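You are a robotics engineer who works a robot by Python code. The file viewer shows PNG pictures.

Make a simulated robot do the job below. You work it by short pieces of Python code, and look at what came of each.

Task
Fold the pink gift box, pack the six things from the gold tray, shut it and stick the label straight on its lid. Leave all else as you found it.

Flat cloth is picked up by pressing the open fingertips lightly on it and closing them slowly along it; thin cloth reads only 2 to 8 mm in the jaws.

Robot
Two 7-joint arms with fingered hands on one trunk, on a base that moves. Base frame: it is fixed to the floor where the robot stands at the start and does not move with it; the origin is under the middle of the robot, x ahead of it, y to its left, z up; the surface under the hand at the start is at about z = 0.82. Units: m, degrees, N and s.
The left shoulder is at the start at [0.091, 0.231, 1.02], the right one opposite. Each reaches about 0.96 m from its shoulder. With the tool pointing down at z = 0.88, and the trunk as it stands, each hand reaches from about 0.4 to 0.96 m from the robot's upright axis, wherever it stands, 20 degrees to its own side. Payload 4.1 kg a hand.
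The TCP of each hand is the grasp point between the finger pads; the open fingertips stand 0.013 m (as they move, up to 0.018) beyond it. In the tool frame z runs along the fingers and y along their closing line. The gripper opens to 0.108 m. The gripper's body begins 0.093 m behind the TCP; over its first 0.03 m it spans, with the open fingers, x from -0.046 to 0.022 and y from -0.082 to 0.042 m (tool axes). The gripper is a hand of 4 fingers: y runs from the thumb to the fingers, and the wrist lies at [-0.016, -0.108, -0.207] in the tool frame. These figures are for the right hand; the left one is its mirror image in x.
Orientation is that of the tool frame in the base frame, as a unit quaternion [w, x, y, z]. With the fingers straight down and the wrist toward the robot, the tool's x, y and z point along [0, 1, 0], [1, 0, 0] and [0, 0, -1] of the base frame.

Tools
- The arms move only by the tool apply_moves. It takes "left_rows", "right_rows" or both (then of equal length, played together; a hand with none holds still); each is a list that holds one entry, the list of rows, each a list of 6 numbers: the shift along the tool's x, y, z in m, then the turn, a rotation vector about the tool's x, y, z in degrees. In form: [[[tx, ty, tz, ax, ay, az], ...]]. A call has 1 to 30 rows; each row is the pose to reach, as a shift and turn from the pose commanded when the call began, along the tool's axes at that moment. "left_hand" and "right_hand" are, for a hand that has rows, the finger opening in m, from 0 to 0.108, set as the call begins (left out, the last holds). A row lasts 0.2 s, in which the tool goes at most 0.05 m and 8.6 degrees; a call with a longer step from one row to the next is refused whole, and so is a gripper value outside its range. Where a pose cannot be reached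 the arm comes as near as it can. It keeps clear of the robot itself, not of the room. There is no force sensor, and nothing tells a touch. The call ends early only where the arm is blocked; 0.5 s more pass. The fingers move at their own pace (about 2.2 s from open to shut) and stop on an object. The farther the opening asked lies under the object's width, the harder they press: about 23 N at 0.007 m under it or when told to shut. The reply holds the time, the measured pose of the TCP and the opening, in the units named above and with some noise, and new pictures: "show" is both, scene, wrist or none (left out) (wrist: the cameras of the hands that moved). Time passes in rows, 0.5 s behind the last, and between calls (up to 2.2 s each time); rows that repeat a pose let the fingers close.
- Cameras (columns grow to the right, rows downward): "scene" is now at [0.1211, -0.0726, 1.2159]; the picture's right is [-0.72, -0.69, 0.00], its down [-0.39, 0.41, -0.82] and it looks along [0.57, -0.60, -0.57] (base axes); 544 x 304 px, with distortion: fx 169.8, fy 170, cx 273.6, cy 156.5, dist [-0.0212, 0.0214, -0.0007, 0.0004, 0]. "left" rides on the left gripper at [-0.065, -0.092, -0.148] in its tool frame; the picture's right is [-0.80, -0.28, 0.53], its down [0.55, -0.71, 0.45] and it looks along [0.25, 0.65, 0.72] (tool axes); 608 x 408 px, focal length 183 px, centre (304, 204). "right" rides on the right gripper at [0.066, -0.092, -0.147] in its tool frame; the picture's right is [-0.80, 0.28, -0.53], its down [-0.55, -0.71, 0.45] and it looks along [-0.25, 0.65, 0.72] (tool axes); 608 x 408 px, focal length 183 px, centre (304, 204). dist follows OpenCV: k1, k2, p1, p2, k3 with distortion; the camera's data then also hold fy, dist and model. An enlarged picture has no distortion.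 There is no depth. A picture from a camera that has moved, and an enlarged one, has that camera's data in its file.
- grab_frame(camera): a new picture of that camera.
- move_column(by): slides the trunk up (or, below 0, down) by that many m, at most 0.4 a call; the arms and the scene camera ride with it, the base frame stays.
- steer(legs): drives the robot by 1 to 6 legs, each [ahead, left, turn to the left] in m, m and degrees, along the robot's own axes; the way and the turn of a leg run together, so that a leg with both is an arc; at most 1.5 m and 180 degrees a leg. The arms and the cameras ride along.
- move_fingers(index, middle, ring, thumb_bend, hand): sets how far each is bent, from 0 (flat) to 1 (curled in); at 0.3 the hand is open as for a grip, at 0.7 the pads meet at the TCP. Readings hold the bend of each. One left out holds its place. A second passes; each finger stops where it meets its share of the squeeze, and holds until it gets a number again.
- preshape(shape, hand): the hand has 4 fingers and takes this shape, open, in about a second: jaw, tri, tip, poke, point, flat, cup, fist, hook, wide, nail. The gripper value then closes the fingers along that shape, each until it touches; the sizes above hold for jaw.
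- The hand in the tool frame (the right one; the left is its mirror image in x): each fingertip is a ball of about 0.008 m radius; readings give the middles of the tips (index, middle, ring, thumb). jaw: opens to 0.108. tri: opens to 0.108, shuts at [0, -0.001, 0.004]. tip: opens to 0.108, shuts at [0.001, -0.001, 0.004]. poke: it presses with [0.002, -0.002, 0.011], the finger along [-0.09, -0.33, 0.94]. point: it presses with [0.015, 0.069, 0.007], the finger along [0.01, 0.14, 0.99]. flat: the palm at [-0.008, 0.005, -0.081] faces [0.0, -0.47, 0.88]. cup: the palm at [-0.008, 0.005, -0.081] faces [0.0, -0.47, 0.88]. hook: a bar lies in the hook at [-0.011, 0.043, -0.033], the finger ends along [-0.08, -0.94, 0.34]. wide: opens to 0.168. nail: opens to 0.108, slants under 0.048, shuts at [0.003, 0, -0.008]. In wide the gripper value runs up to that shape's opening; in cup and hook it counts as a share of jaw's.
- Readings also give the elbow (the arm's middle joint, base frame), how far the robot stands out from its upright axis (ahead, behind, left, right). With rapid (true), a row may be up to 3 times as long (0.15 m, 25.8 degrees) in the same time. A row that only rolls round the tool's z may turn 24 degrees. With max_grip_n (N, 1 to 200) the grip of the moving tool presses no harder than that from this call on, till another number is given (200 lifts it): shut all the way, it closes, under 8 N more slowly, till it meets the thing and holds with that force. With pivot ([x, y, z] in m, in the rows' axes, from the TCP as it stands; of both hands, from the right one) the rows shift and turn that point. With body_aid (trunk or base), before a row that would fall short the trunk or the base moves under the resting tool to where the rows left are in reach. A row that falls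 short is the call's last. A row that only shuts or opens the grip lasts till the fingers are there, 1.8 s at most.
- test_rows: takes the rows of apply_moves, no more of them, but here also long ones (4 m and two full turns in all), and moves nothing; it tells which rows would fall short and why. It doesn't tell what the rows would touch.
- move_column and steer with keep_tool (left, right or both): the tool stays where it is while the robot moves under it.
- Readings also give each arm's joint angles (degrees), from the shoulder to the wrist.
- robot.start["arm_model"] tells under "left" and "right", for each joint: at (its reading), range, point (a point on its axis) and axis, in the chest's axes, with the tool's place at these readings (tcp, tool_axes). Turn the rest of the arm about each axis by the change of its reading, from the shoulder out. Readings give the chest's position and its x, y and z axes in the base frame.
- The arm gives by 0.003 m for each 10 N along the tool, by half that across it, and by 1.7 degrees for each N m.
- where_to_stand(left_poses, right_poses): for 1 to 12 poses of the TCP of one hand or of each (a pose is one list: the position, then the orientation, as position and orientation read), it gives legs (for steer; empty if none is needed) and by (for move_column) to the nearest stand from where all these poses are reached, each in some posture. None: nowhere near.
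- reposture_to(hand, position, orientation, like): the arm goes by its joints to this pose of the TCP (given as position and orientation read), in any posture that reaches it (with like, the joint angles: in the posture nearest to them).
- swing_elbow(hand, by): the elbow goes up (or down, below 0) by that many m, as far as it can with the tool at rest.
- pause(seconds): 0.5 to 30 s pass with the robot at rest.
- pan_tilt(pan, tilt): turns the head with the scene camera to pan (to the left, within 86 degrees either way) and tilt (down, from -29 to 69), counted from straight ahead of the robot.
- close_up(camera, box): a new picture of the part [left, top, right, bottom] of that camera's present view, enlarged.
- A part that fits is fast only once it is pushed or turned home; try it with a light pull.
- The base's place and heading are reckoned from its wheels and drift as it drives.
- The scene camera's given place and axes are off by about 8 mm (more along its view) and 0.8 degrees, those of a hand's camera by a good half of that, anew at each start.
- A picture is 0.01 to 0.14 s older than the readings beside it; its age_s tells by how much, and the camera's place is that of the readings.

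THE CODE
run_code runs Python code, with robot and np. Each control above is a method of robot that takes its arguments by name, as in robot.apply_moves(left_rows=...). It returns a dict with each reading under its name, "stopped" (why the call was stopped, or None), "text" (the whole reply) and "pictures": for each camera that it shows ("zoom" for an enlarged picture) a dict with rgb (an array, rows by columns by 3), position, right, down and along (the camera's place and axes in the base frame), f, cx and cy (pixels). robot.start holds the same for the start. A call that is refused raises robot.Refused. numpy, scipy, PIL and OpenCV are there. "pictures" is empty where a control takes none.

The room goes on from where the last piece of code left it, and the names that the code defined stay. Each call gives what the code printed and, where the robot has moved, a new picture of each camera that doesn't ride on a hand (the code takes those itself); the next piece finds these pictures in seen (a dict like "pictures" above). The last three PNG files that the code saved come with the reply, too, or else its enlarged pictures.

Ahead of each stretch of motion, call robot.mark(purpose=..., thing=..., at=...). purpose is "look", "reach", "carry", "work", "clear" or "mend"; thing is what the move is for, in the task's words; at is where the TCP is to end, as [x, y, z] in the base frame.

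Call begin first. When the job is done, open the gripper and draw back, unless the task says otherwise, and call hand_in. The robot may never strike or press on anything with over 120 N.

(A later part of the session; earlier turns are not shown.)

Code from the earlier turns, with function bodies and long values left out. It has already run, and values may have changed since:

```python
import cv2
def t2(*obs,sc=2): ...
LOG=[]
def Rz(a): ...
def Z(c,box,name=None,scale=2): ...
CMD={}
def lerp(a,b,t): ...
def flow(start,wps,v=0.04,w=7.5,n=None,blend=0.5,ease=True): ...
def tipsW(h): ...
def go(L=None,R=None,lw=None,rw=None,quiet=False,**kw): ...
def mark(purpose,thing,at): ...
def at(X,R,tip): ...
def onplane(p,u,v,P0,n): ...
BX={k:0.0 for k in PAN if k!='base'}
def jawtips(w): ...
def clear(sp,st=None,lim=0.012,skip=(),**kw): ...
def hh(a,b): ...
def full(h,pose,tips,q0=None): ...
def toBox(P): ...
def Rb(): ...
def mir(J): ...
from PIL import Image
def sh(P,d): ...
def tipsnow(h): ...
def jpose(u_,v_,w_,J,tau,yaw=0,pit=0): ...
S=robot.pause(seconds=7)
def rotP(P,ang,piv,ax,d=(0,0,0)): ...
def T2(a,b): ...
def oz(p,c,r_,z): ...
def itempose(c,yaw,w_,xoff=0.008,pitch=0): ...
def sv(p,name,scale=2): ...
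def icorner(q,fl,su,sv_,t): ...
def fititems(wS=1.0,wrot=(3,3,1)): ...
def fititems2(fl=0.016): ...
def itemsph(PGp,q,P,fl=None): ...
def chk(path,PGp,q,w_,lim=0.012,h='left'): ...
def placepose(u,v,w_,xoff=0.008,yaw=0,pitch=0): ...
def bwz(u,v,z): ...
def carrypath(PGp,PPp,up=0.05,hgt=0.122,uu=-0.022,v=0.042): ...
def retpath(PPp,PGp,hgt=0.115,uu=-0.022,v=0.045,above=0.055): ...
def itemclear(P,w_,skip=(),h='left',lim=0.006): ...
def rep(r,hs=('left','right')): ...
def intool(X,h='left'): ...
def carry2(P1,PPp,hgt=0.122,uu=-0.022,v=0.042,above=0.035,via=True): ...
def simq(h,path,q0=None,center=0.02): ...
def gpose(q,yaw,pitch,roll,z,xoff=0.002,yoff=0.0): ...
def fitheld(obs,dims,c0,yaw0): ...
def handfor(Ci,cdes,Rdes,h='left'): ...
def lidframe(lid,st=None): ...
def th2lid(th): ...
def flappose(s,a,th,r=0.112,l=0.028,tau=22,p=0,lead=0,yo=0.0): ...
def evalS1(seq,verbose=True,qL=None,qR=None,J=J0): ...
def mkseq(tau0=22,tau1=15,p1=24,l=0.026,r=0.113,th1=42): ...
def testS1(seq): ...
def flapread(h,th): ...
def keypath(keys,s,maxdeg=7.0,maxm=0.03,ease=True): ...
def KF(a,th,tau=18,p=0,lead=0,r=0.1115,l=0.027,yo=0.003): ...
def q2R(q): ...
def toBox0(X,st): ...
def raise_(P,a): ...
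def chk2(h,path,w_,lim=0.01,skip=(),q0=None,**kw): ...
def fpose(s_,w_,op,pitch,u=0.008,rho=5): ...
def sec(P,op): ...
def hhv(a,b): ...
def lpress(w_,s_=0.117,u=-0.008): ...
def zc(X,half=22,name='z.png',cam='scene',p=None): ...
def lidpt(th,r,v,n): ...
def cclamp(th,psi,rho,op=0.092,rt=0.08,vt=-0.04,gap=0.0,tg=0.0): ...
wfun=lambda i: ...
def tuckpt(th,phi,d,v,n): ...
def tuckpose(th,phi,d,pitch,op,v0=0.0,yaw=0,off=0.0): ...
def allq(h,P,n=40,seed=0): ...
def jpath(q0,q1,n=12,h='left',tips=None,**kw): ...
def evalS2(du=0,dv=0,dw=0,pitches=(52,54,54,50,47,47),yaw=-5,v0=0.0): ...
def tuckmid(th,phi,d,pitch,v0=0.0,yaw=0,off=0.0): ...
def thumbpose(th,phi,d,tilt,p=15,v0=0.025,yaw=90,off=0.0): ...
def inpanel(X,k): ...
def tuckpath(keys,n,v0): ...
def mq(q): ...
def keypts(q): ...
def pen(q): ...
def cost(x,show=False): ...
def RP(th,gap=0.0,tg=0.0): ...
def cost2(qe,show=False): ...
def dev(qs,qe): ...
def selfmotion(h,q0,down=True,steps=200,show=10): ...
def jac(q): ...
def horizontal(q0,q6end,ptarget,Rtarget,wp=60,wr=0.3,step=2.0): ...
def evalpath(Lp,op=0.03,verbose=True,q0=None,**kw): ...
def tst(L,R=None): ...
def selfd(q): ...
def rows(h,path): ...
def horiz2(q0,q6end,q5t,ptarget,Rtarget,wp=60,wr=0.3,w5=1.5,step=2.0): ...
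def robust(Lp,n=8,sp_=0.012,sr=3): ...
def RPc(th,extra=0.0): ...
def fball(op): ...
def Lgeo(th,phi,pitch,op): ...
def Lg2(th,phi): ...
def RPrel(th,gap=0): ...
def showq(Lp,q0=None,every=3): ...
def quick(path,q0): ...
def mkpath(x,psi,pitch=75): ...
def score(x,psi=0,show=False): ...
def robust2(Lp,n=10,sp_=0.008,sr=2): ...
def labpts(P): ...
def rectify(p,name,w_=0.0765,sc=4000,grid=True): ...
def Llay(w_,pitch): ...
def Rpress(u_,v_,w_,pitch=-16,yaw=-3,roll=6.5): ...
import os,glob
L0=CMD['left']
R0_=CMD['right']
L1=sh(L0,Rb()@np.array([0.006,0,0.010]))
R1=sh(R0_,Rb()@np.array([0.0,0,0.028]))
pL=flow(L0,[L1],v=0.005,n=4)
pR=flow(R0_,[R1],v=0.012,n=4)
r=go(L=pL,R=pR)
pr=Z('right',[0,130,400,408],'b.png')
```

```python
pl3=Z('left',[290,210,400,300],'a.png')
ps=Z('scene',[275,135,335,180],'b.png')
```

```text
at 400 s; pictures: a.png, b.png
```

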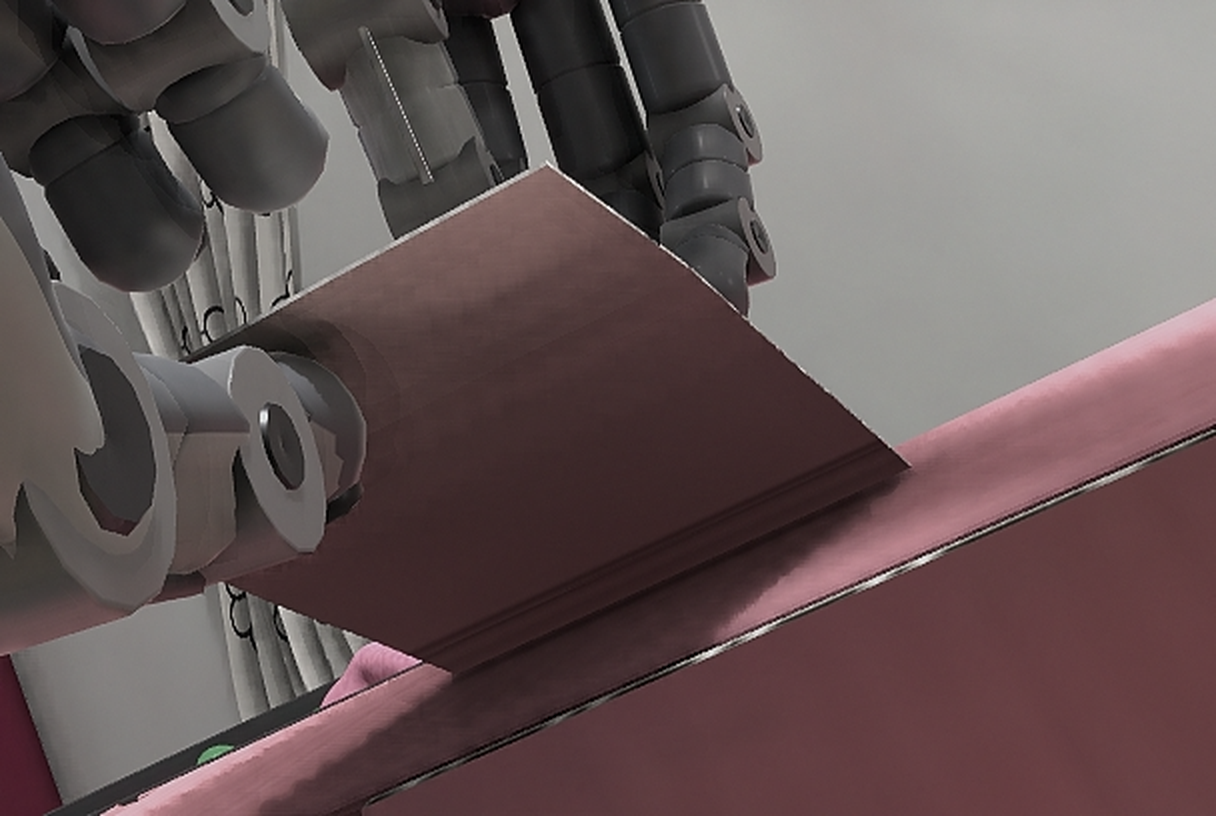

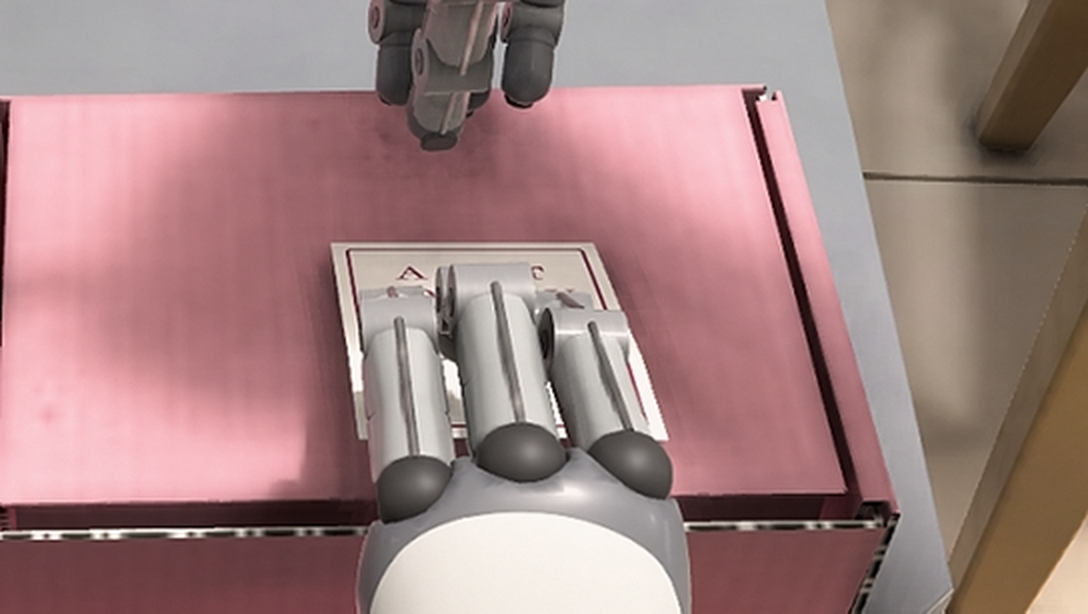

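```python
for px in [(549,163),(600,199),(680,257),(750,320),(820,385),(880,438),(912,467)]:
    X=onplane(pl3,px[0]/2-.25,px[1]/2-.25,bwz(0,-0.059,0),Rb()[:,1]); print(px,np.round(toBox(X),4))
print(toBox(pl3['position']))
print('near-right',t2((pl3,549,163),(ps,669,440)))
print('far-right',t2((pl3,912,467),(ps,594,243)))
print('far-left',t2((pl3,455,673),(ps,330,243)))
print(BX['x'],BX['y'])
```

```text
(549, 163) [-0.1579 -0.059   0.1165]
(600, 199) [-0.1553 -0.059   0.1156]
(680, 257) [-0.1511 -0.059   0.1141]
(750, 320) [-0.1477 -0.059   0.1122]
(820, 385) [-0.1442 -0.059   0.1101]
(880, 438) [-0.141  -0.059   0.1084]
(912, 467) [-0.1392 -0.059   0.1074]
[-0.2424 -0.09    0.0894]
near-right (array([-0.1147, -0.1393,  0.1186]), [0.001, 0.001])
far-right (array([-0.0084, -0.1412,  0.0758]), [0.0008, 0.0008])
far-left (array([-0.0077, -0.0643,  0.076 ]), [0.001, 0.001])
-0.027953309870043686 -0.0839650883044582
at 400 s; pictures: none, as the robot has not moved
```

```python
A=t2((pl3,549,163),(ps,669,440))[0]; B_=t2((pl3,912,467),(ps,594,243))[0]
n_=np.cross(B_-A,[0,0,1]); n_/=np.linalg.norm(n_)
prev=None
for px in [(549,163),(600,199),(680,257),(750,320),(820,385),(880,438),(912,467)]:
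    X=toBox(onplane(pl3,px[0],px[1],A,n_)); print(px,np.round(X,4), '' if prev is None else round(np.degrees(np.arctan2(prev[2]-X[2],X[0]-prev[0])),1)); prev=X
print(np.linalg.norm(A-B_))
```

```text
(549, 163) [-0.0907 -0.0556  0.1174] 
(600, 199) [-0.0789 -0.0557  0.1141] 15.8
(680, 257) [-0.0578 -0.056   0.1079] 16.5
(750, 320) [-0.0395 -0.0563  0.0998] 23.7
(820, 385) [-0.019  -0.0566  0.0903] 24.9
(880, 438) [ 0.0023 -0.0569  0.0812] 23.1
(912, 467) [ 0.0146 -0.0571  0.0758] 23.9
0.11462709997915242
at 400 s; pictures: none, as the robot has not moved
```

```python
L0=CMD['left']
TH=np.array(S['left_fingertips'][3]); print(TH, toBox(L0[0]+L0[1]@TH))
Rl=Rz(0.6)@L0[1]
Lp=at(bwz(-0.0395,-0.0168,0.0990),Rl,TH)
Lm=at(bwz(-0.052,-0.0168,0.1065),Rl,TH)
pL=flow(L0,[Lm,Lp],v=0.009)
spL=chk2('left',pL,0.02,lim=0.012)
spR,_,_=full('right',CMD['right'],np.array(S['right_fingertips']))
print([hh(a,spR) for a in spL])
print(tst(pL))
```

```text
[ 0.0012 -0.0185  0.0029] [-0.0812 -0.016   0.1075]
   l 6 [-0.036 -0.017  0.117] lid~t1(out)11 
  q end [ 30.   8. -76.  93. -78. -87.  94.]
['i8/t1 69', 'i8/t1 62', 'i8/t1 54', 'i8/t1 47', 'i8/t1 40', 'i8/t1 36', 'i8/t1 34']
every row is in reach
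at 400 s; pictures: scene
```

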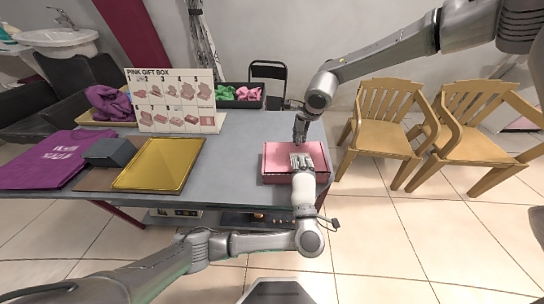

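```python
mark('mend','label',Lp[0])
r=go(L=pL)
print(np.round([toBox(x) for x in tipsW('left')],4))
pl3=Z('left',[290,210,400,300],'a.png')
pr=Z('right',[0,130,400,408],'b.png')
rectify(pr,'c.png')
```

```text
t 402.1 stopped None chest z 1.1912
  l [-0.0643 -0.1008  0.1172] [ 2.5 71.  -2.5] err mm [-0.1 -0.  -0.3] deg 0.3 w 0.0155 wide [0.65, 0.65, 0.65, 0.64]
     tips [[-0.008, 0.0143, 0.0038], [0.0102, 0.0145, 0.0037], [0.0277, 0.0157, 0.0006], [0.0002, -0.0168, 0.0029]] q [30.7, 8.1, -75.6, 93.2, -77.3, -86.9, 93.1] elb [-0.33  0.23  0.04]
  r [ 0.0146 -0.0965  0.1171] [ -3.  -16.    6.6] err mm [ 2.6 -1.9 -0.9] deg 0.2 w 0.0052 jaw [0.69, 0.69, 0.68, 0.68]
     tips [[0.0097, 0.0092, 0.0037], [-0.0103, 0.0099, 0.0043], [-0.0263, 0.01, 0.0003], [0.0019, -0.0111, 0.0028]] q [107.8, 46.0, -118.1, 92.5, -84.5, 41.1, -109.1] elb [-0.18 -0.37  0.53]
[[-0.0277 -0.0241  0.1298]
 [-0.0286 -0.0059  0.1292]
 [-0.032   0.0116  0.1306]
 [-0.039  -0.0177  0.1004]]
at 402 s; pictures: scene, a.png, b.png, c.png
```

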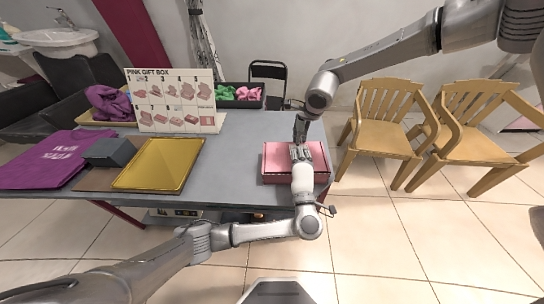

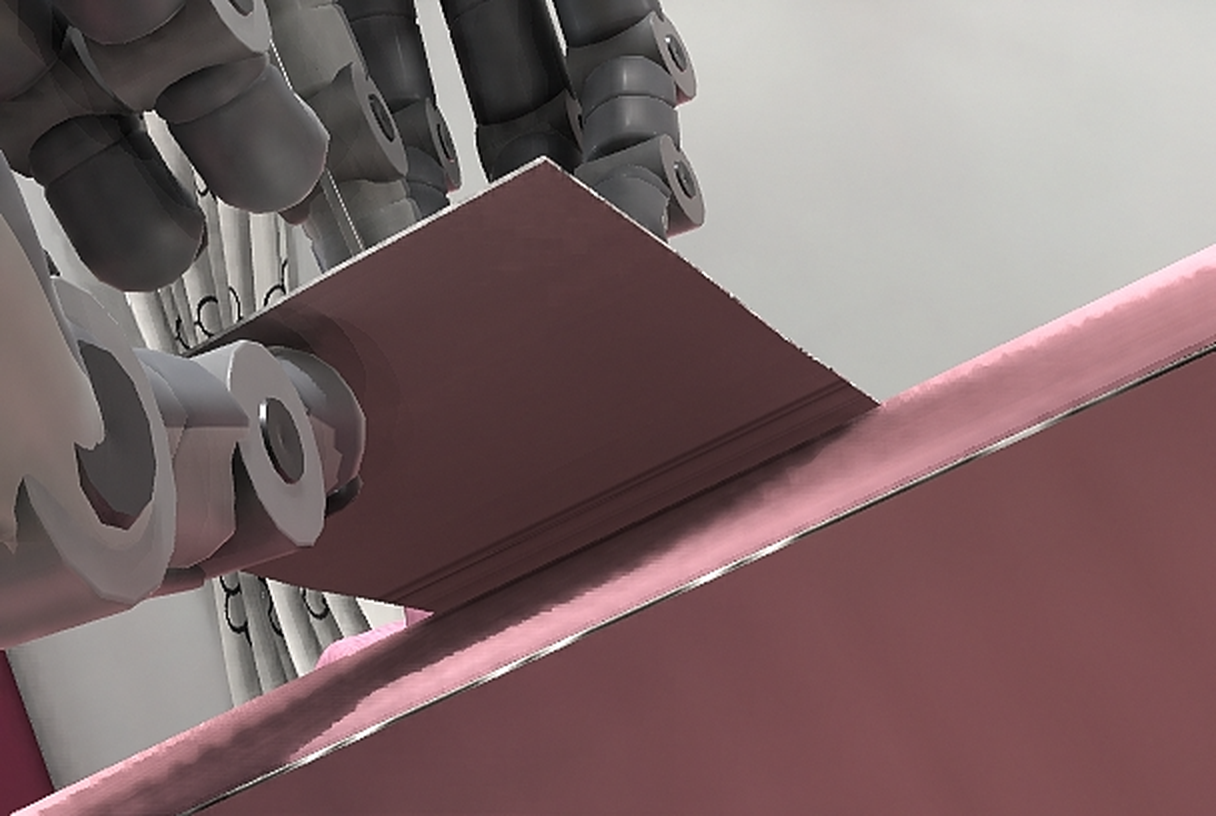

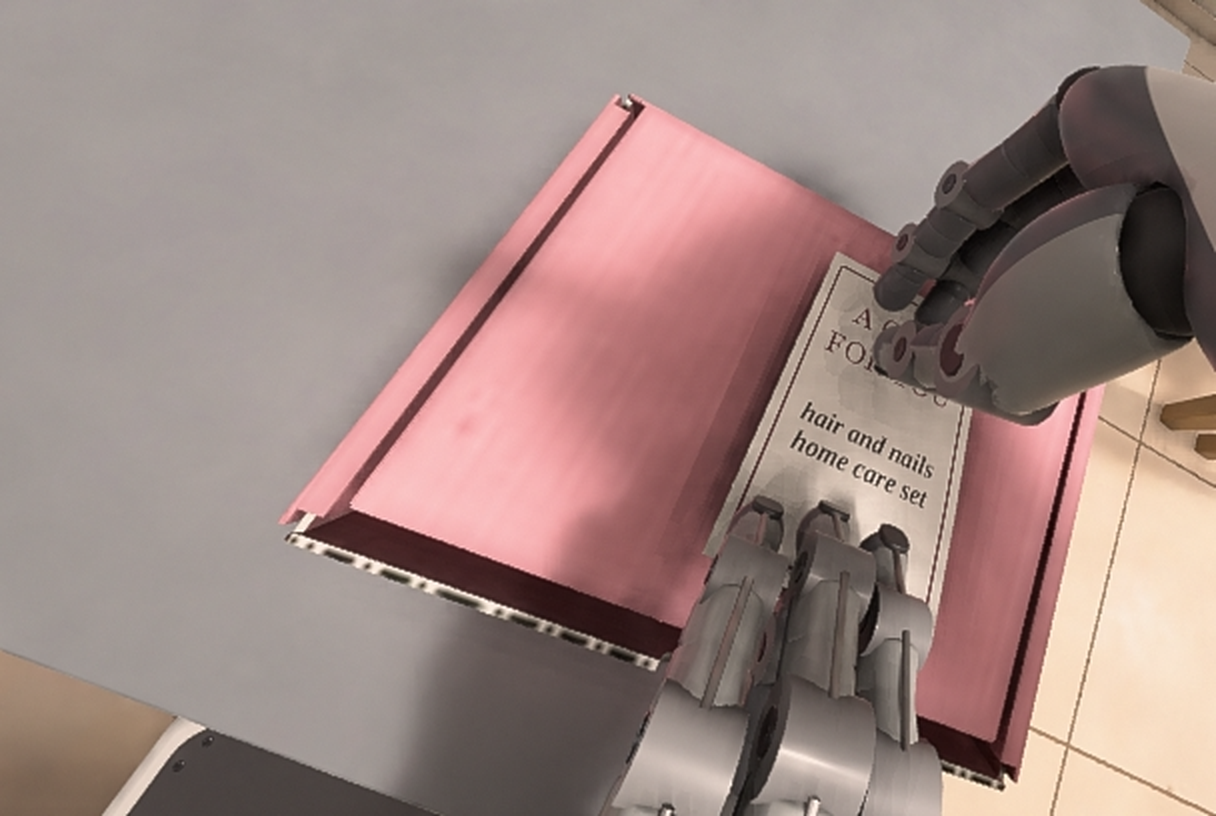

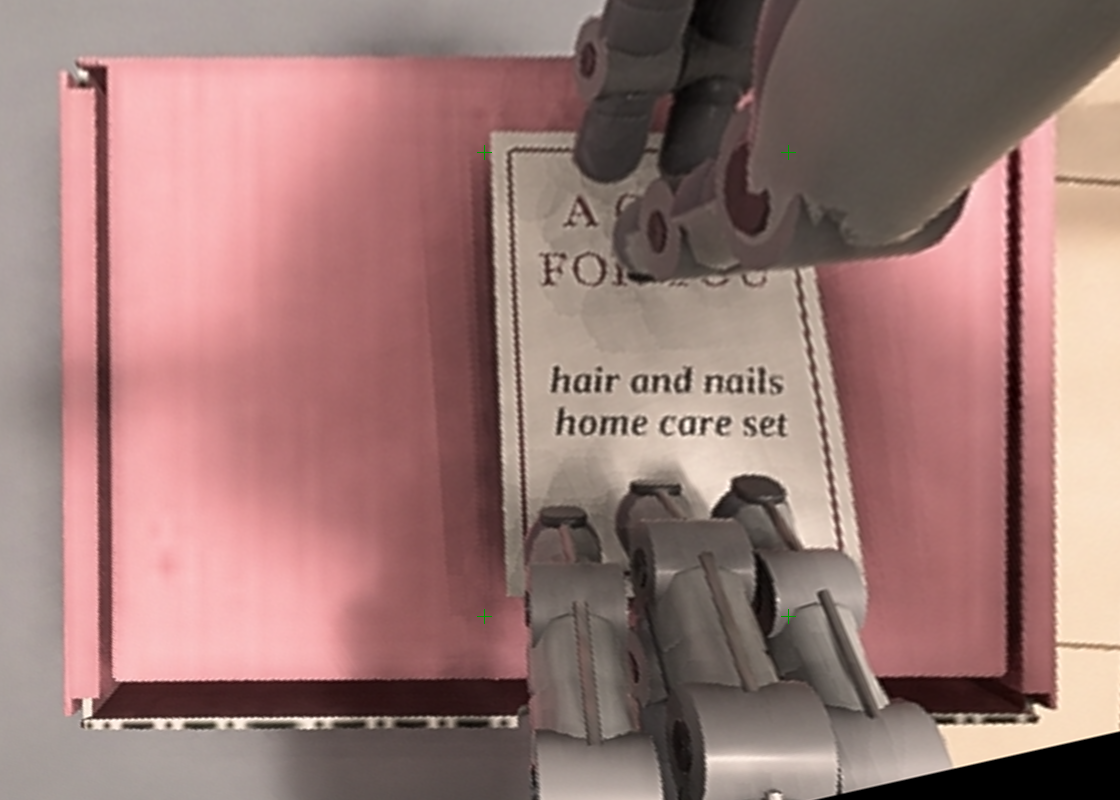

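```python
ps=Z('scene',[252,122,352,198],'a.png')
im=rectify(ps,'b.png',grid=False)
pr2=Z('right',[240,190,340,260],'c.png')
def edge_line(im,x0,x1,y0,y1,ch=1,sign=1,vertical=False):
    g=cv2.GaussianBlur(im[...,ch].astype(np.float32),(0,0),1.2)
    if vertical: g=g.T
    pts=[]
    for x in range(x0,x1):
        c=np.gradient(g[y0:y1,x])*sign; i=c.argmax()
        if 0<i<len(c)-1:
            d=(c[i-1]-c[i+1])/(2*(c[i-1]-2*c[i]+c[i+1])+1e-9); pts.append((x,y0+i+d))
    pts=np.array(pts); k=np.ones(len(pts),bool)
    for _ in range(4):
        a,b=np.polyfit(pts[k,0],pts[k,1],1); e=pts[:,1]-(a*pts[:,0]+b); k=np.abs(e)<max(0.5,2*e[k].std())
    return round(float(np.degrees(np.arctan(a))),2), round(float(a*(x0+x1)/2+b),1), int(k.sum())
imr=rectify(pr,'/tmp/x.png',grid=False)
print('label far',edge_line(imr,495,572,120,142),'lid back',edge_line(imr,120,560,45,70,ch=1,sign=-1),'lid front',edge_line(imr,130,500,668,695,ch=0,sign=-1))
```

```text
label far (0.39, 131.6, 68) lid back (0.85, 53.1, 397) lid front (-0.42, 679.6, 352)
at 402 s; pictures: b.png, c.png, x.png
```

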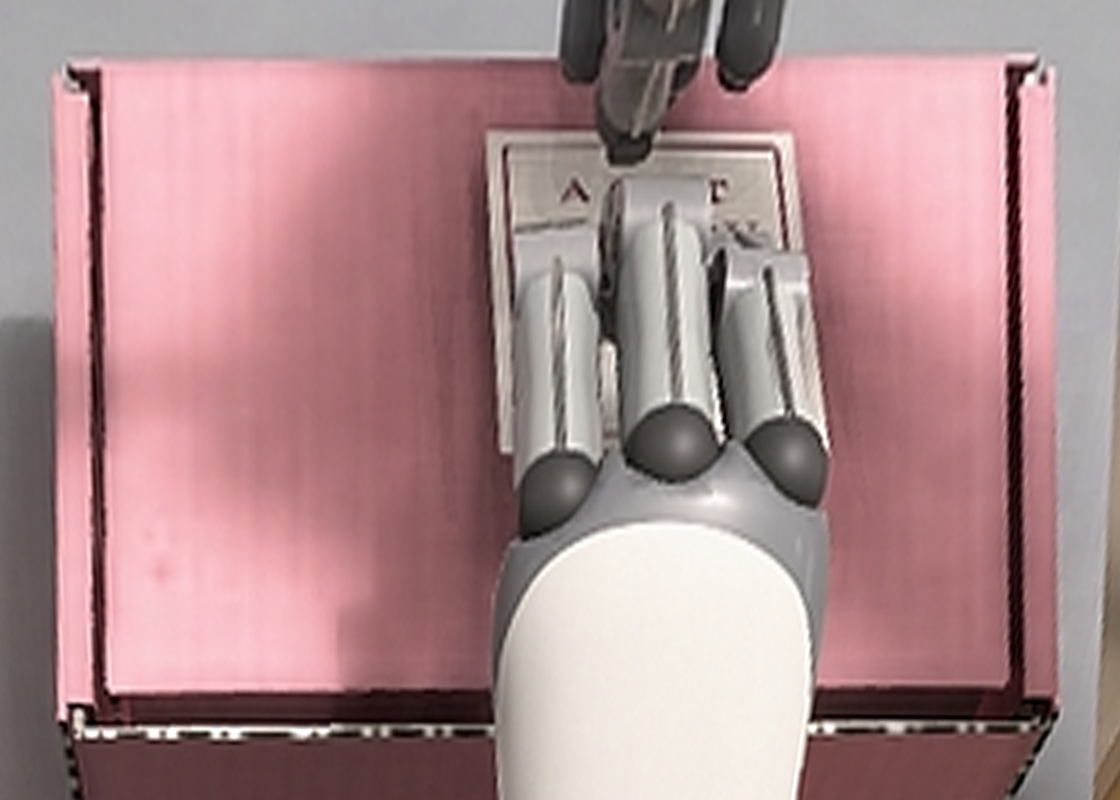

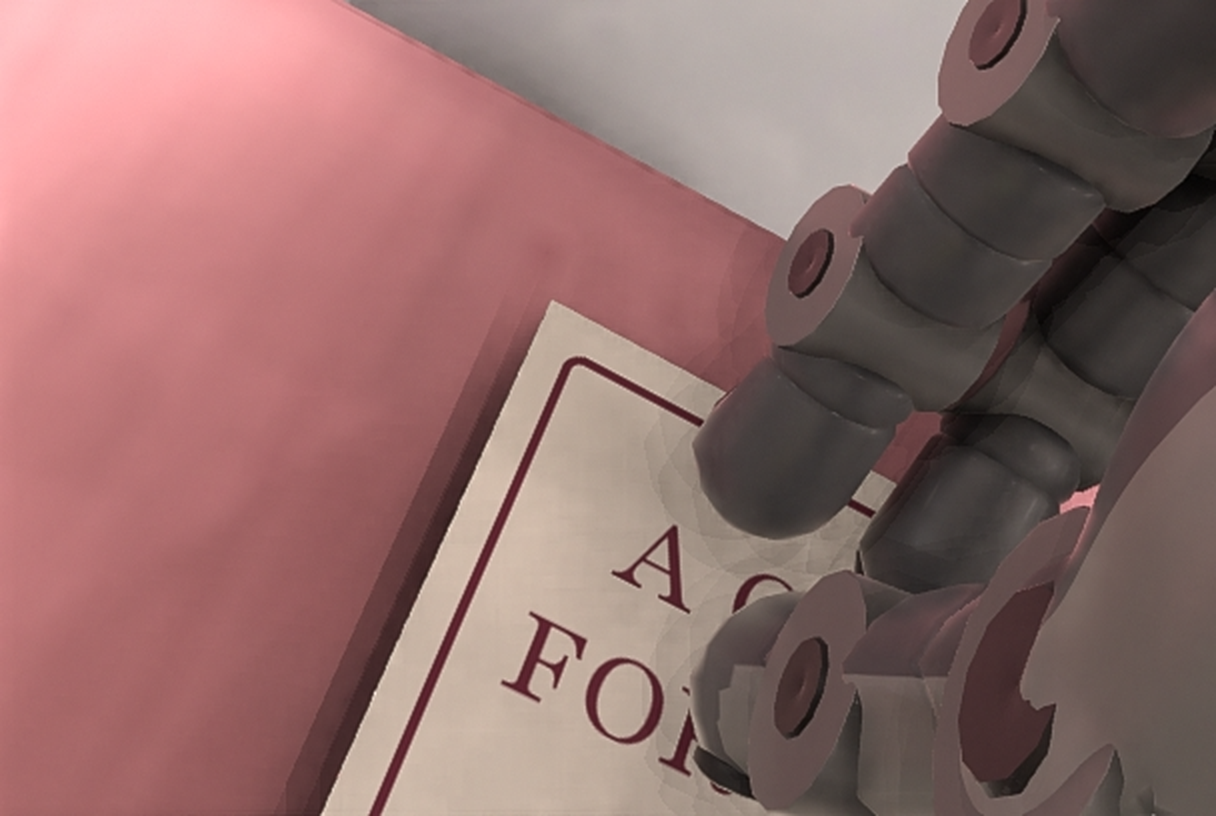

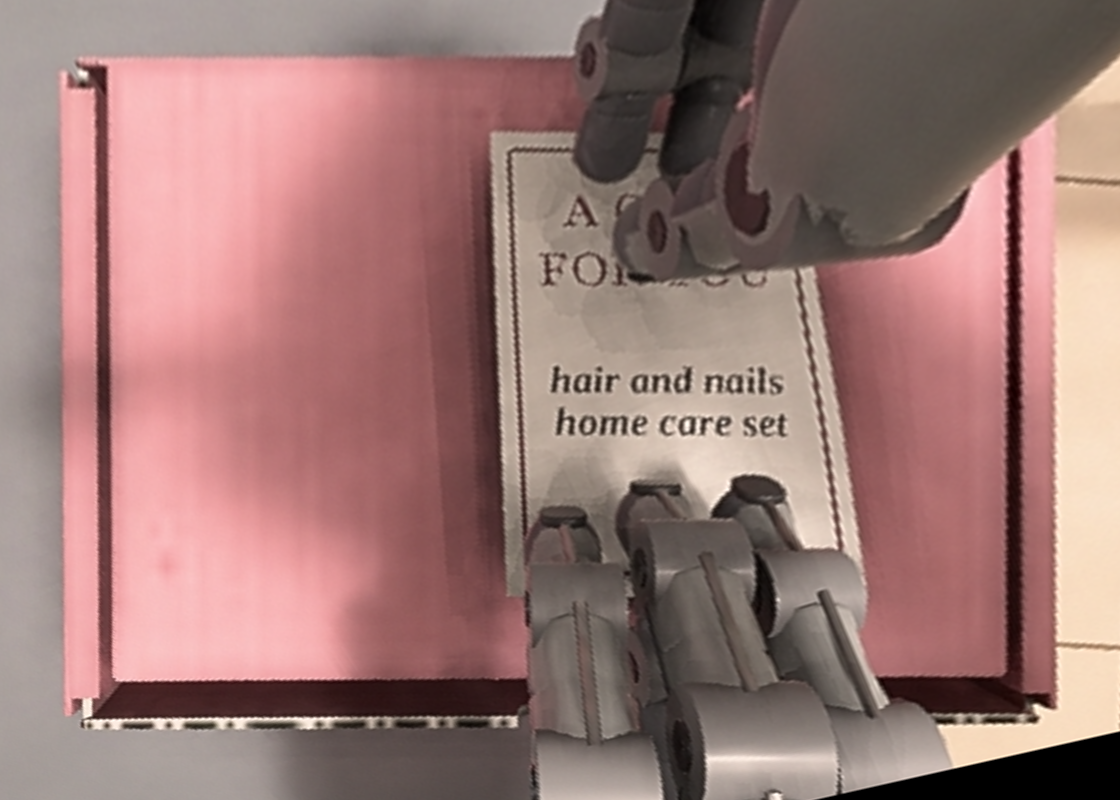

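```python
L0=CMD['left']; R0_=CMD['right']
TH=np.array([0.0003,-0.017,0.003])
Xt=L0[0]+L0[1]@TH
L1=at(Xt+Rb()@np.array([-0.002,-0.0008,-0.001]),Rz(0.45)@L0[1],TH)
for pitch in (-16,-22):
    Rp=Rpress(0.046,-0.020,0.0735,pitch=pitch)
    spR,q,e=full('right',Rp,np.array(S['right_fingertips']))
    for wv in (0.014,0.04,0.06,0.08):
        J=mir(jawtips(wv)); J[3]=TH
        spL,_,_=full('left',L1,J)
        print(pitch,wv,hh(spL,spR))
print(toBox(Rpress(0.05,-0.02,0.0735)[0]), toBox(R0_[0]))
```

```text
-16 0.014 i8/t0 33
-16 0.04 i8/t0 30
-16 0.06 i8/tb3 27
-16 0.08 i8/tb2 24
-22 0.014 i8/t1 38
-22 0.04 i8/t0 34
-22 0.06 i8/t0 33
-22 0.08 i8/tb3 32
[ 0.0421 -0.0105  0.0895] [ 0.0401 -0.0105  0.118 ]
at 402 s; pictures: none, as the robot has not moved
```

```python
Rp=Rpress(0.045,-0.020,0.0712)
Rh=Rpress(0.045,-0.020,0.088)
pR=flow(R0_,[Rh],v=0.007,ease=False)+[lerp(Rh,Rp,t) for t in (0.3,0.55,0.75,0.9,1.0,1.0,1.0)]
pL=flow(L0,[L1],v=0.002,n=3)
mark('work','label',Rp[0])
r=go(L=pL,R=pR)
print(np.round([toBox(x) for x in tipsW('left')],4)); print(np.round([toBox(x) for x in tipsW('right')],4))
pl3=Z('left',[290,210,400,300],'a.png')
pr=Z('right',[0,130,400,408],'b.png')
rectify(pr,'c.png')
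```

```text
t 404.6 stopped None chest z 1.1904
  l [-0.0663 -0.102   0.1163] [ 3.1 70.9 -2.5] err mm [-0.  -0.4 -0.2] deg 0.2 w 0.015 wide [0.65, 0.65, 0.65, 0.64]
     tips [[-0.008, 0.0143, 0.0038], [0.0102, 0.0145, 0.0037], [0.0277, 0.0157, 0.0006], [0.0002, -0.0168, 0.0029]] q [30.5, 7.6, -75.6, 93.0, -77.5, -87.3, 92.7] elb [-0.33  0.23  0.04]
  r [ 0.0116 -0.0958  0.0902] [ -3.2 -15.7   6.7] err mm [ 2.5 -1.2  3. ] deg 0.4 w 0.0044 jaw [0.7, 0.7, 0.68, 0.68]
     tips [[0.008, 0.0071, 0.0038], [-0.009, 0.0083, 0.0034], [-0.0278, 0.0112, 0.0003], [0.0019, -0.0111, 0.0028]] q [106.6, 44.0, -120.1, 92.1, -86.8, 38.2, -106.2] elb [-0.17 -0.36  0.52]
[[-0.0296 -0.0251  0.1289]
 [-0.0306 -0.007   0.1283]
 [-0.0342  0.0104  0.1297]
 [-0.041  -0.0188  0.0995]]
[[ 0.0458 -0.0034  0.0856]
 [ 0.0462 -0.0203  0.0837]
 [ 0.0488 -0.0394  0.0836]
 [ 0.0282 -0.0092  0.0907]]
at 405 s; pictures: scene, a.png, b.png, c.png
```

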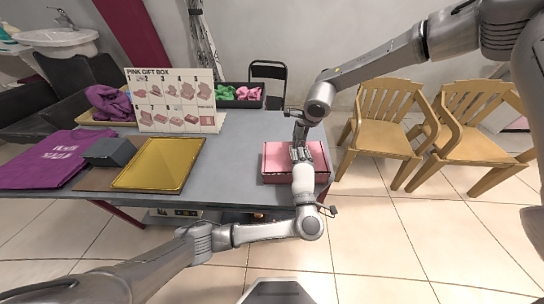

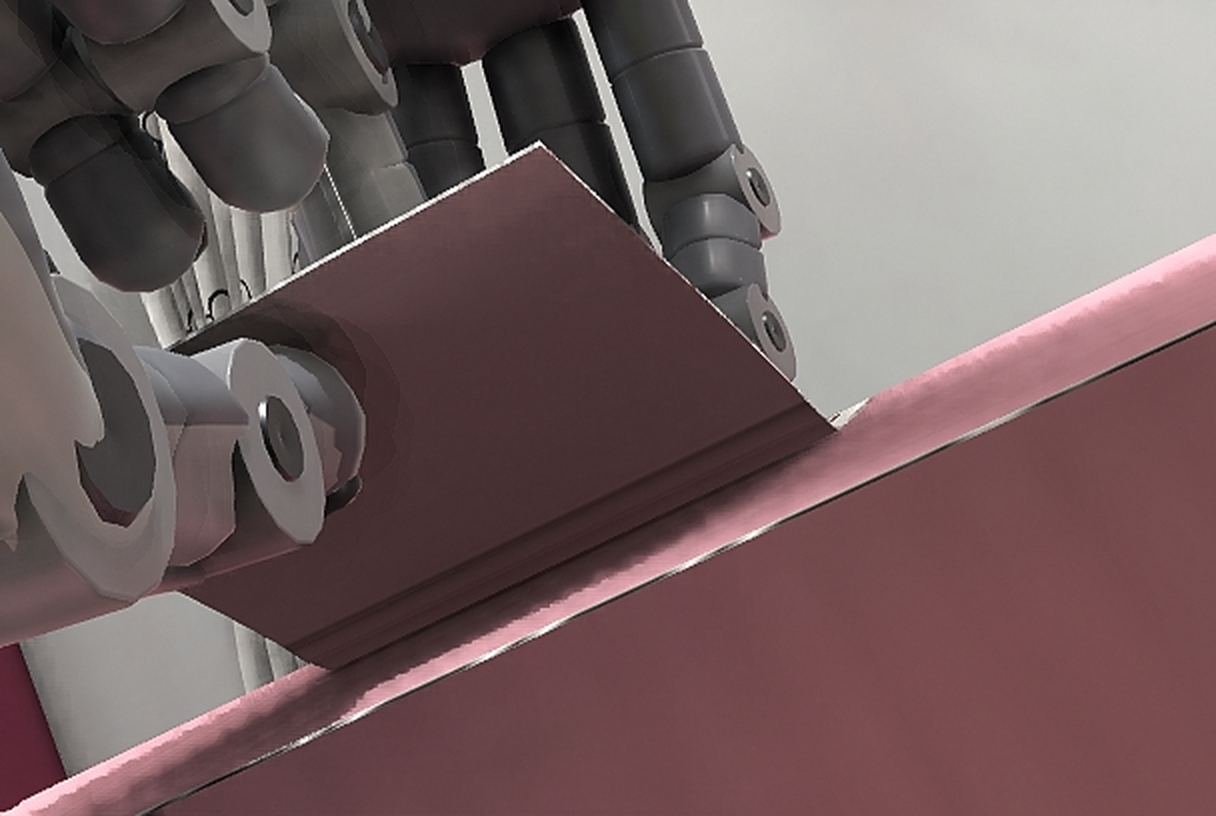

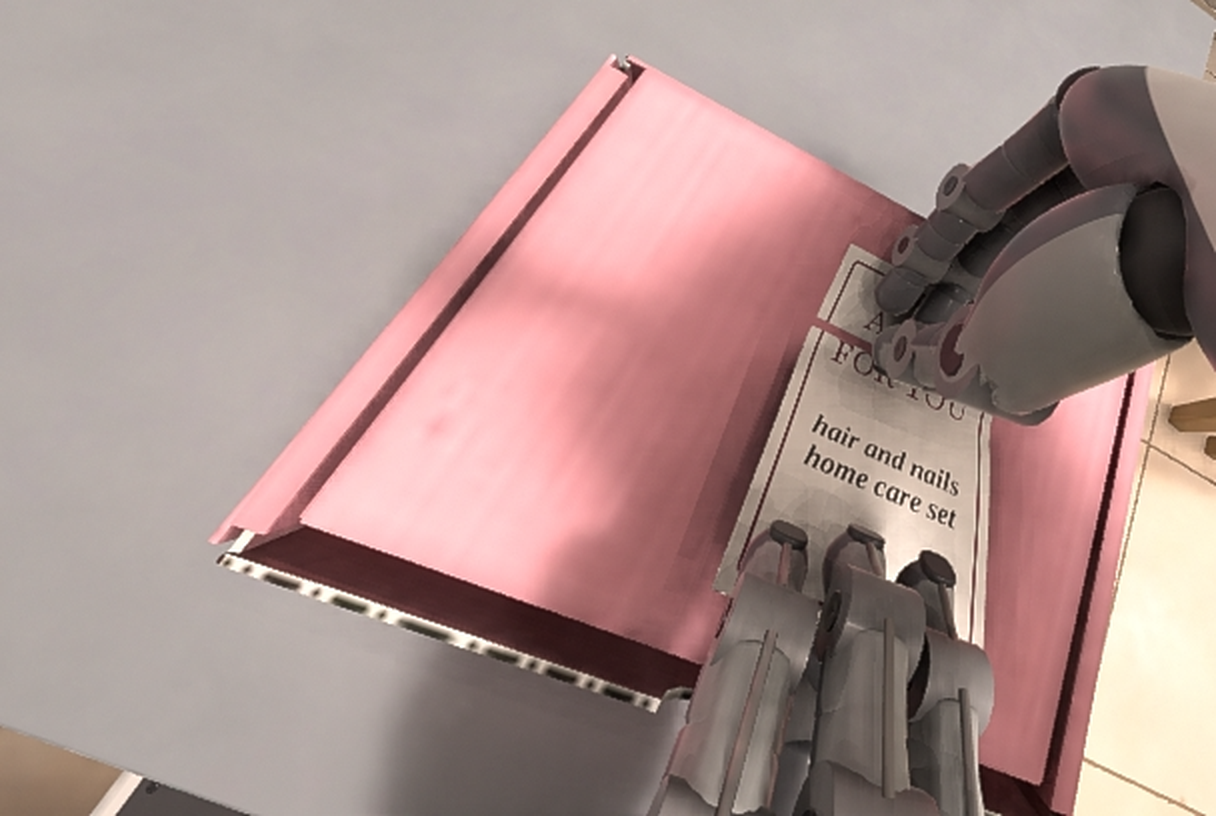

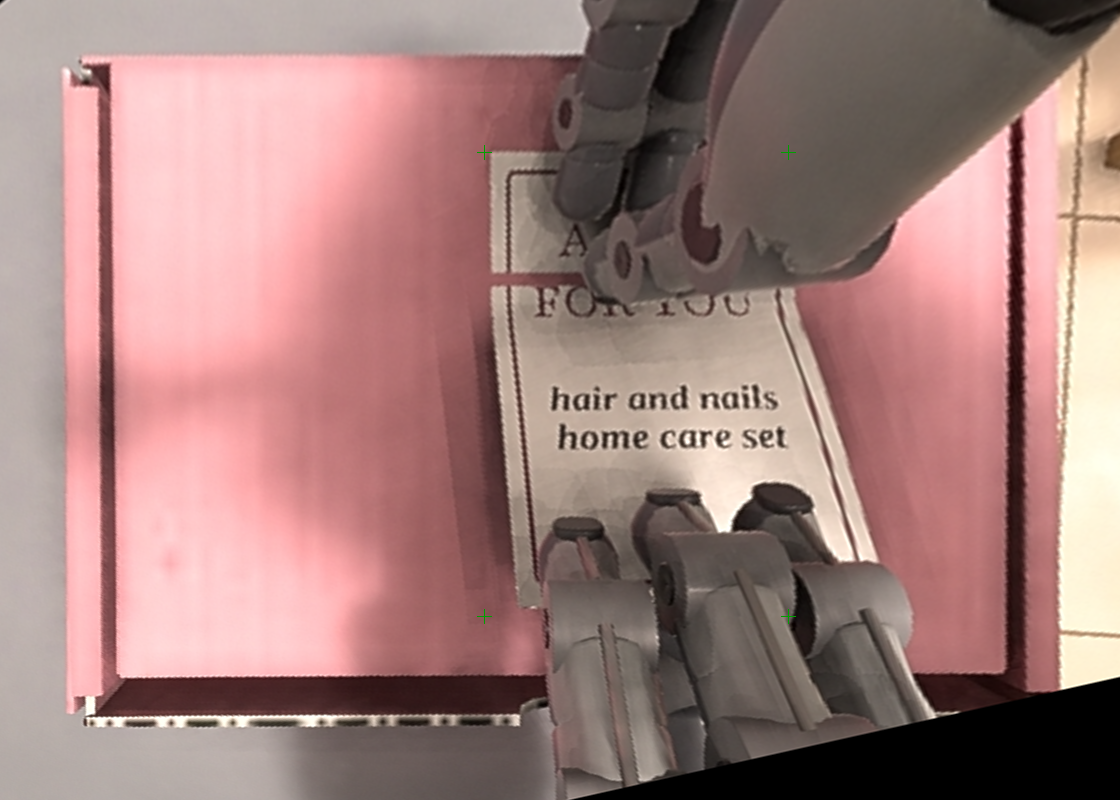

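```python
L0=CMD['left']
L1=sh(L0,Rb()@np.array([-0.005,0,-0.001]))
mark('clear','label',L1[0])
r=robot.move_fingers(index=0.45,middle=0.45,ring=0.45,hand='left'); rep(r,('left',))
plA=Z('left',[290,210,400,300],'a.png')
r=go(L=flow(L0,[L1],v=0.002))
print(np.round([toBox(x) for x in tipsW('left')],4))
pl3=Z('left',[290,210,400,300],'b.png')
pr=Z('right',[0,130,400,408])
rectify(pr,'c.png')
```

```text
t 405.9 stopped None chest z 1.1904
  l [-0.0661 -0.1018  0.1164] [ 3.1 70.9 -2.5] err mm [ 0.1 -0.3 -0.1] deg 0.2 w 0.0449 fingers [0.45, 0.45, 0.45, 0.62]
     tips [[-0.0092, 0.0406, 0.0045], [0.0101, 0.0412, 0.0044], [0.027, 0.0418, 0.0005], [0.0008, -0.018, 0.003]] q [30.5, 7.7, -75.6, 92.9, -77.5, -87.3, 92.7] elb [-0.33  0.23  0.04]
t 407.2 stopped None chest z 1.1903
  l [-0.0707 -0.1027  0.1155] [ 3.1 70.9 -2.5] err mm [ 0.5 -1.1  0. ] deg 0.2 w 0.0442 fingers [0.45, 0.45, 0.45, 0.63]
     tips [[-0.0092, 0.0406, 0.0045], [0.0101, 0.0412, 0.0044], [0.027, 0.0418, 0.0005], [0.0005, -0.0176, 0.0031]] q [30.1, 7.6, -75.9, 93.2, -77.9, -87.6, 92.5] elb [-0.34  0.23  0.04]
  r [ 0.0111 -0.0946  0.0907] [ -3.1 -15.8   6.5] err mm [2.  0.  3.5] deg 0.3 w 0.0036 jaw [0.68, 0.69, 0.68, 0.68]
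     tips [[0.0091, 0.0101, 0.0054], [-0.0105, 0.0092, 0.0035], [-0.0276, 0.0114, -0.0004], [0.0019, -0.0111, 0.0028]] q [106.6, 44.0, -120.1, 92.0, -86.7, 38.4, -106.4] elb [-0.17 -0.36  0.52]
[[-0.0248 -0.0255  0.1528]
 [-0.0258 -0.0062  0.1525]
 [-0.0302  0.0106  0.1536]
 [-0.0455 -0.0193  0.0978]]
at 407 s; pictures: scene, a.png, b.png, c.png
```

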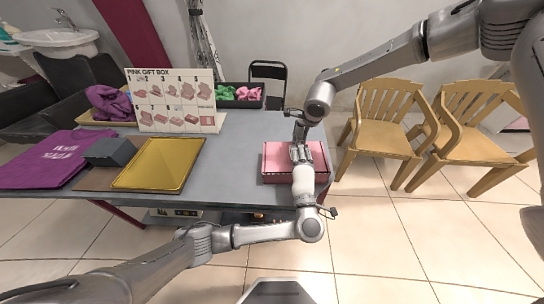

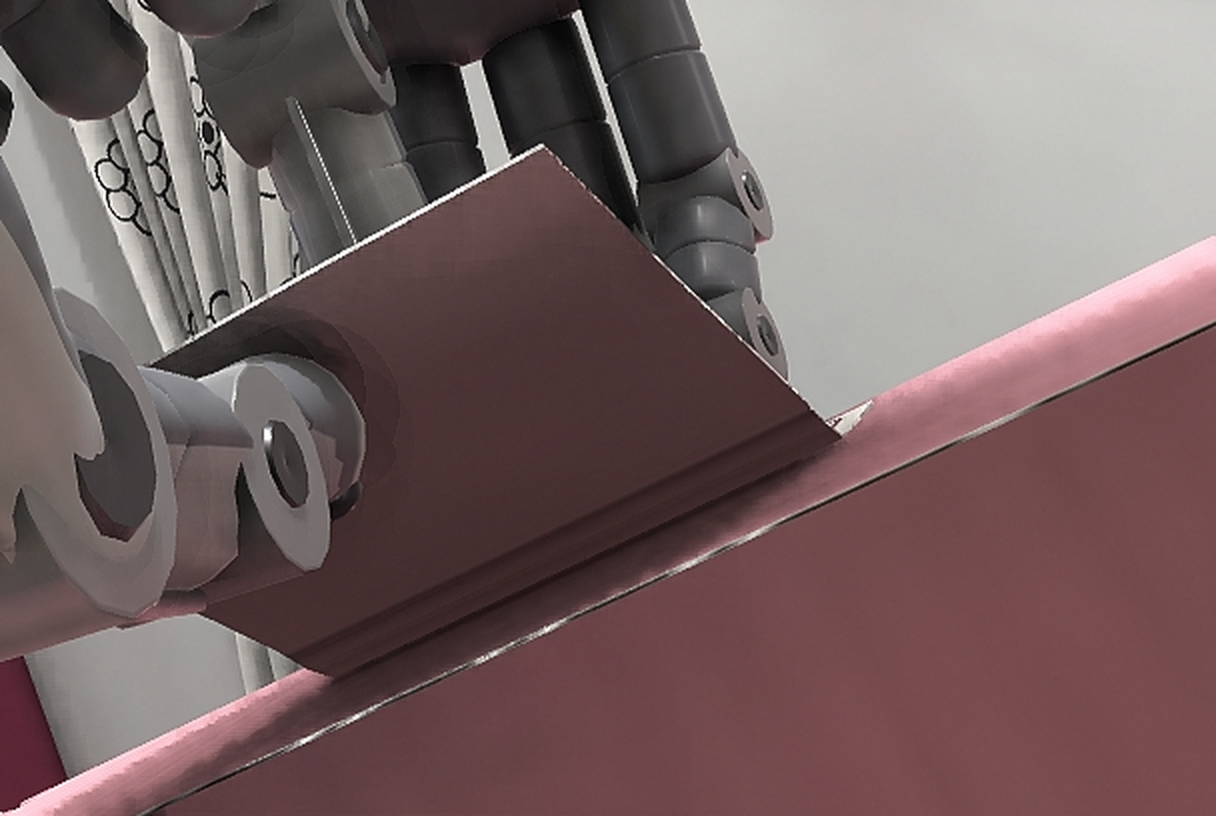

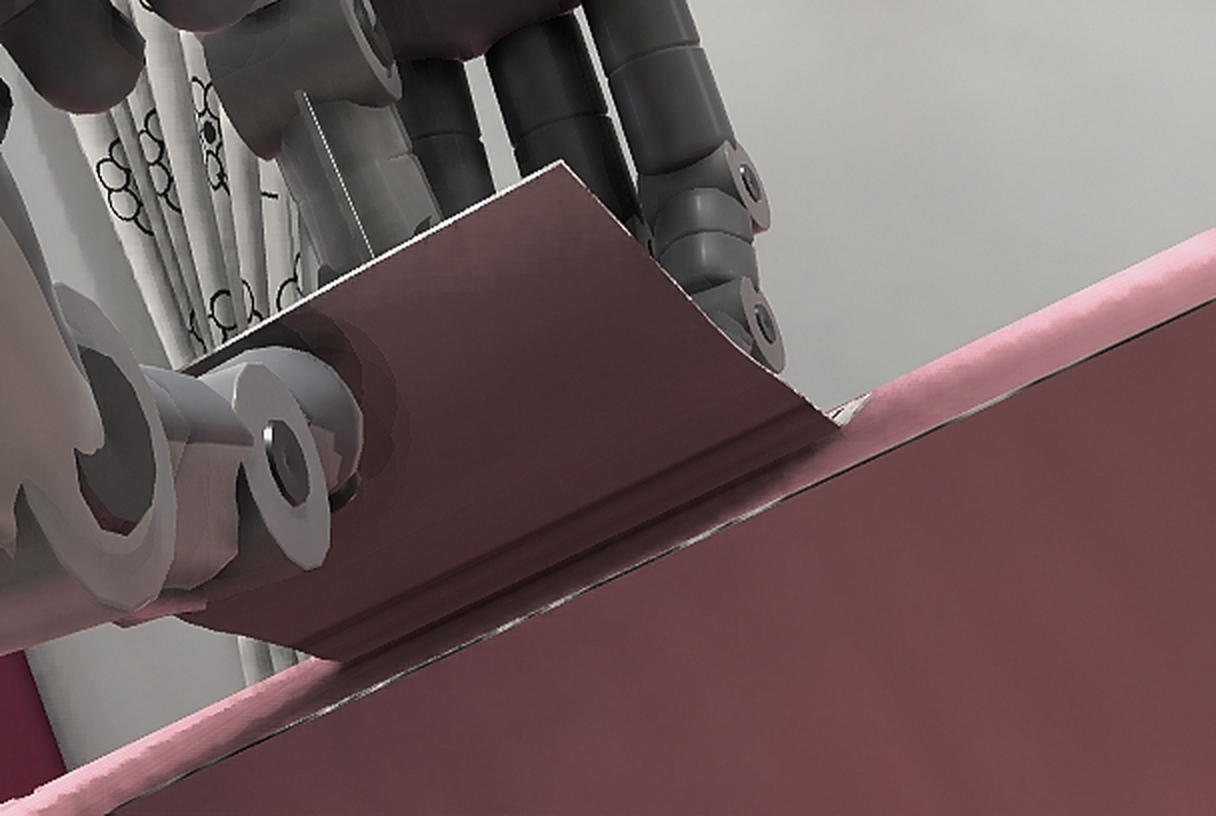

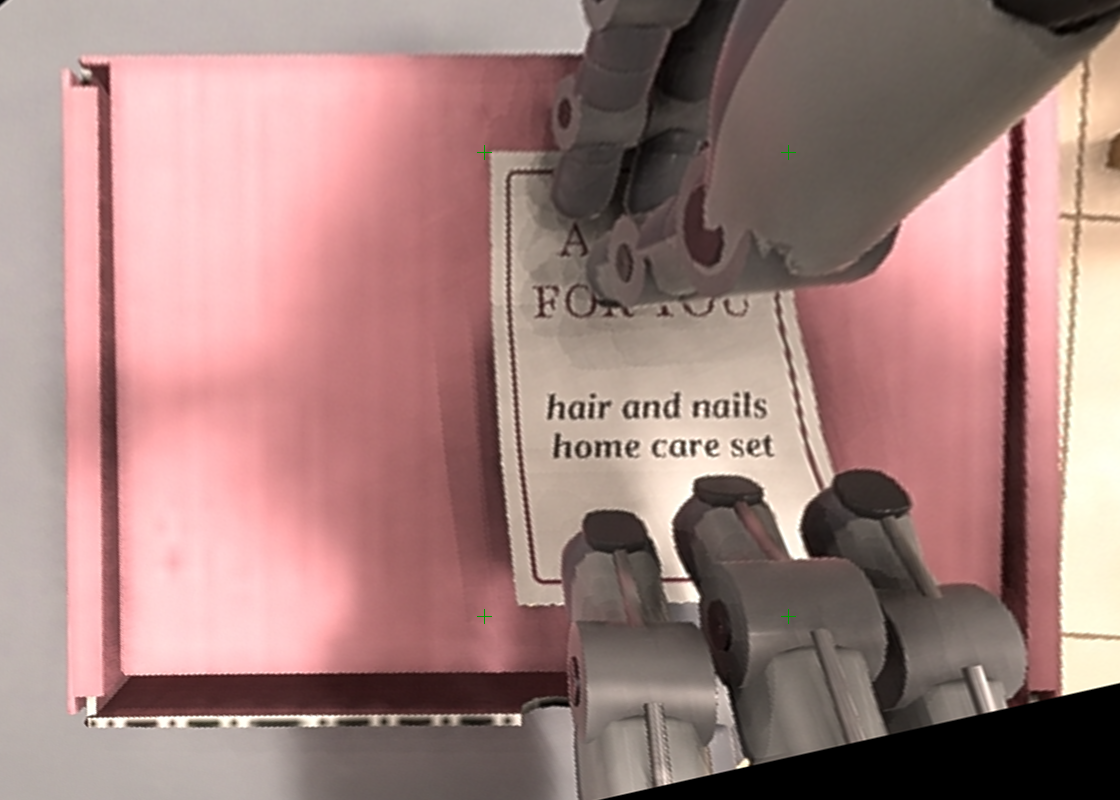

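```python
L0=CMD['left']
L1=sh(L0,Rb()@np.array([-0.022,0,-0.001]))
pL=flow(L0,[L1],v=0.006)
J=np.array(S['left_fingertips'])
for P in pL[::2]+[pL[-1]]:
    sp,_,_=full('left',P,J); print(clear(sp,lim=0.012))
mark('clear','label',L1[0])
r=go(L=pL)
print(np.round([toBox(x) for x in tipsW('left')],4))
pl3=Z('left',[290,210,400,300],'a.png')
pr=Z('right',[0,130,400,408],'b.png')
rectify(pr,'c.png')
```

```text
F~t1(in)9 lid~t2(out)10 tuck~t1(out)11
F~t1(out)9 lid~t2(out)10 tuck~t2(out)11
F~t2(in)8
F~t2(in)8
t 408.9 stopped None chest z 1.1901
  l [-0.092  -0.1012  0.1138] [ 3.  70.9 -2.6] err mm [ 1.2  0.3 -0.7] deg 0.3 w 0.0442 fingers [0.45, 0.45, 0.45, 0.63]
     tips [[-0.0092, 0.0406, 0.0045], [0.0101, 0.0412, 0.0044], [0.027, 0.0418, 0.0005], [0.0005, -0.0176, 0.0031]] q [28.4, 7.5, -77.5, 95.2, -79.5, -89.1, 91.1] elb [-0.34  0.23  0.04]
  r [ 0.0111 -0.0944  0.0904] [ -3.2 -15.9   6.6] err mm [2.1 0.2 3.2] deg 0.1 w 0.0053 jaw [0.68, 0.69, 0.68, 0.68]
     tips [[0.0074, 0.0108, 0.0039], [-0.0105, 0.0092, 0.0035], [-0.0276, 0.0114, -0.0004], [0.0019, -0.0111, 0.0028]] q [106.6, 43.9, -120.1, 92.0, -86.7, 38.4, -106.3] elb [-0.17 -0.36  0.52]
[[-0.0461 -0.024   0.1511]
 [-0.047  -0.0047  0.1508]
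 [-0.0515  0.012   0.1519]
 [-0.0668 -0.0179  0.0962]]
at 409 s; pictures: scene, a.png, b.png, c.png
```

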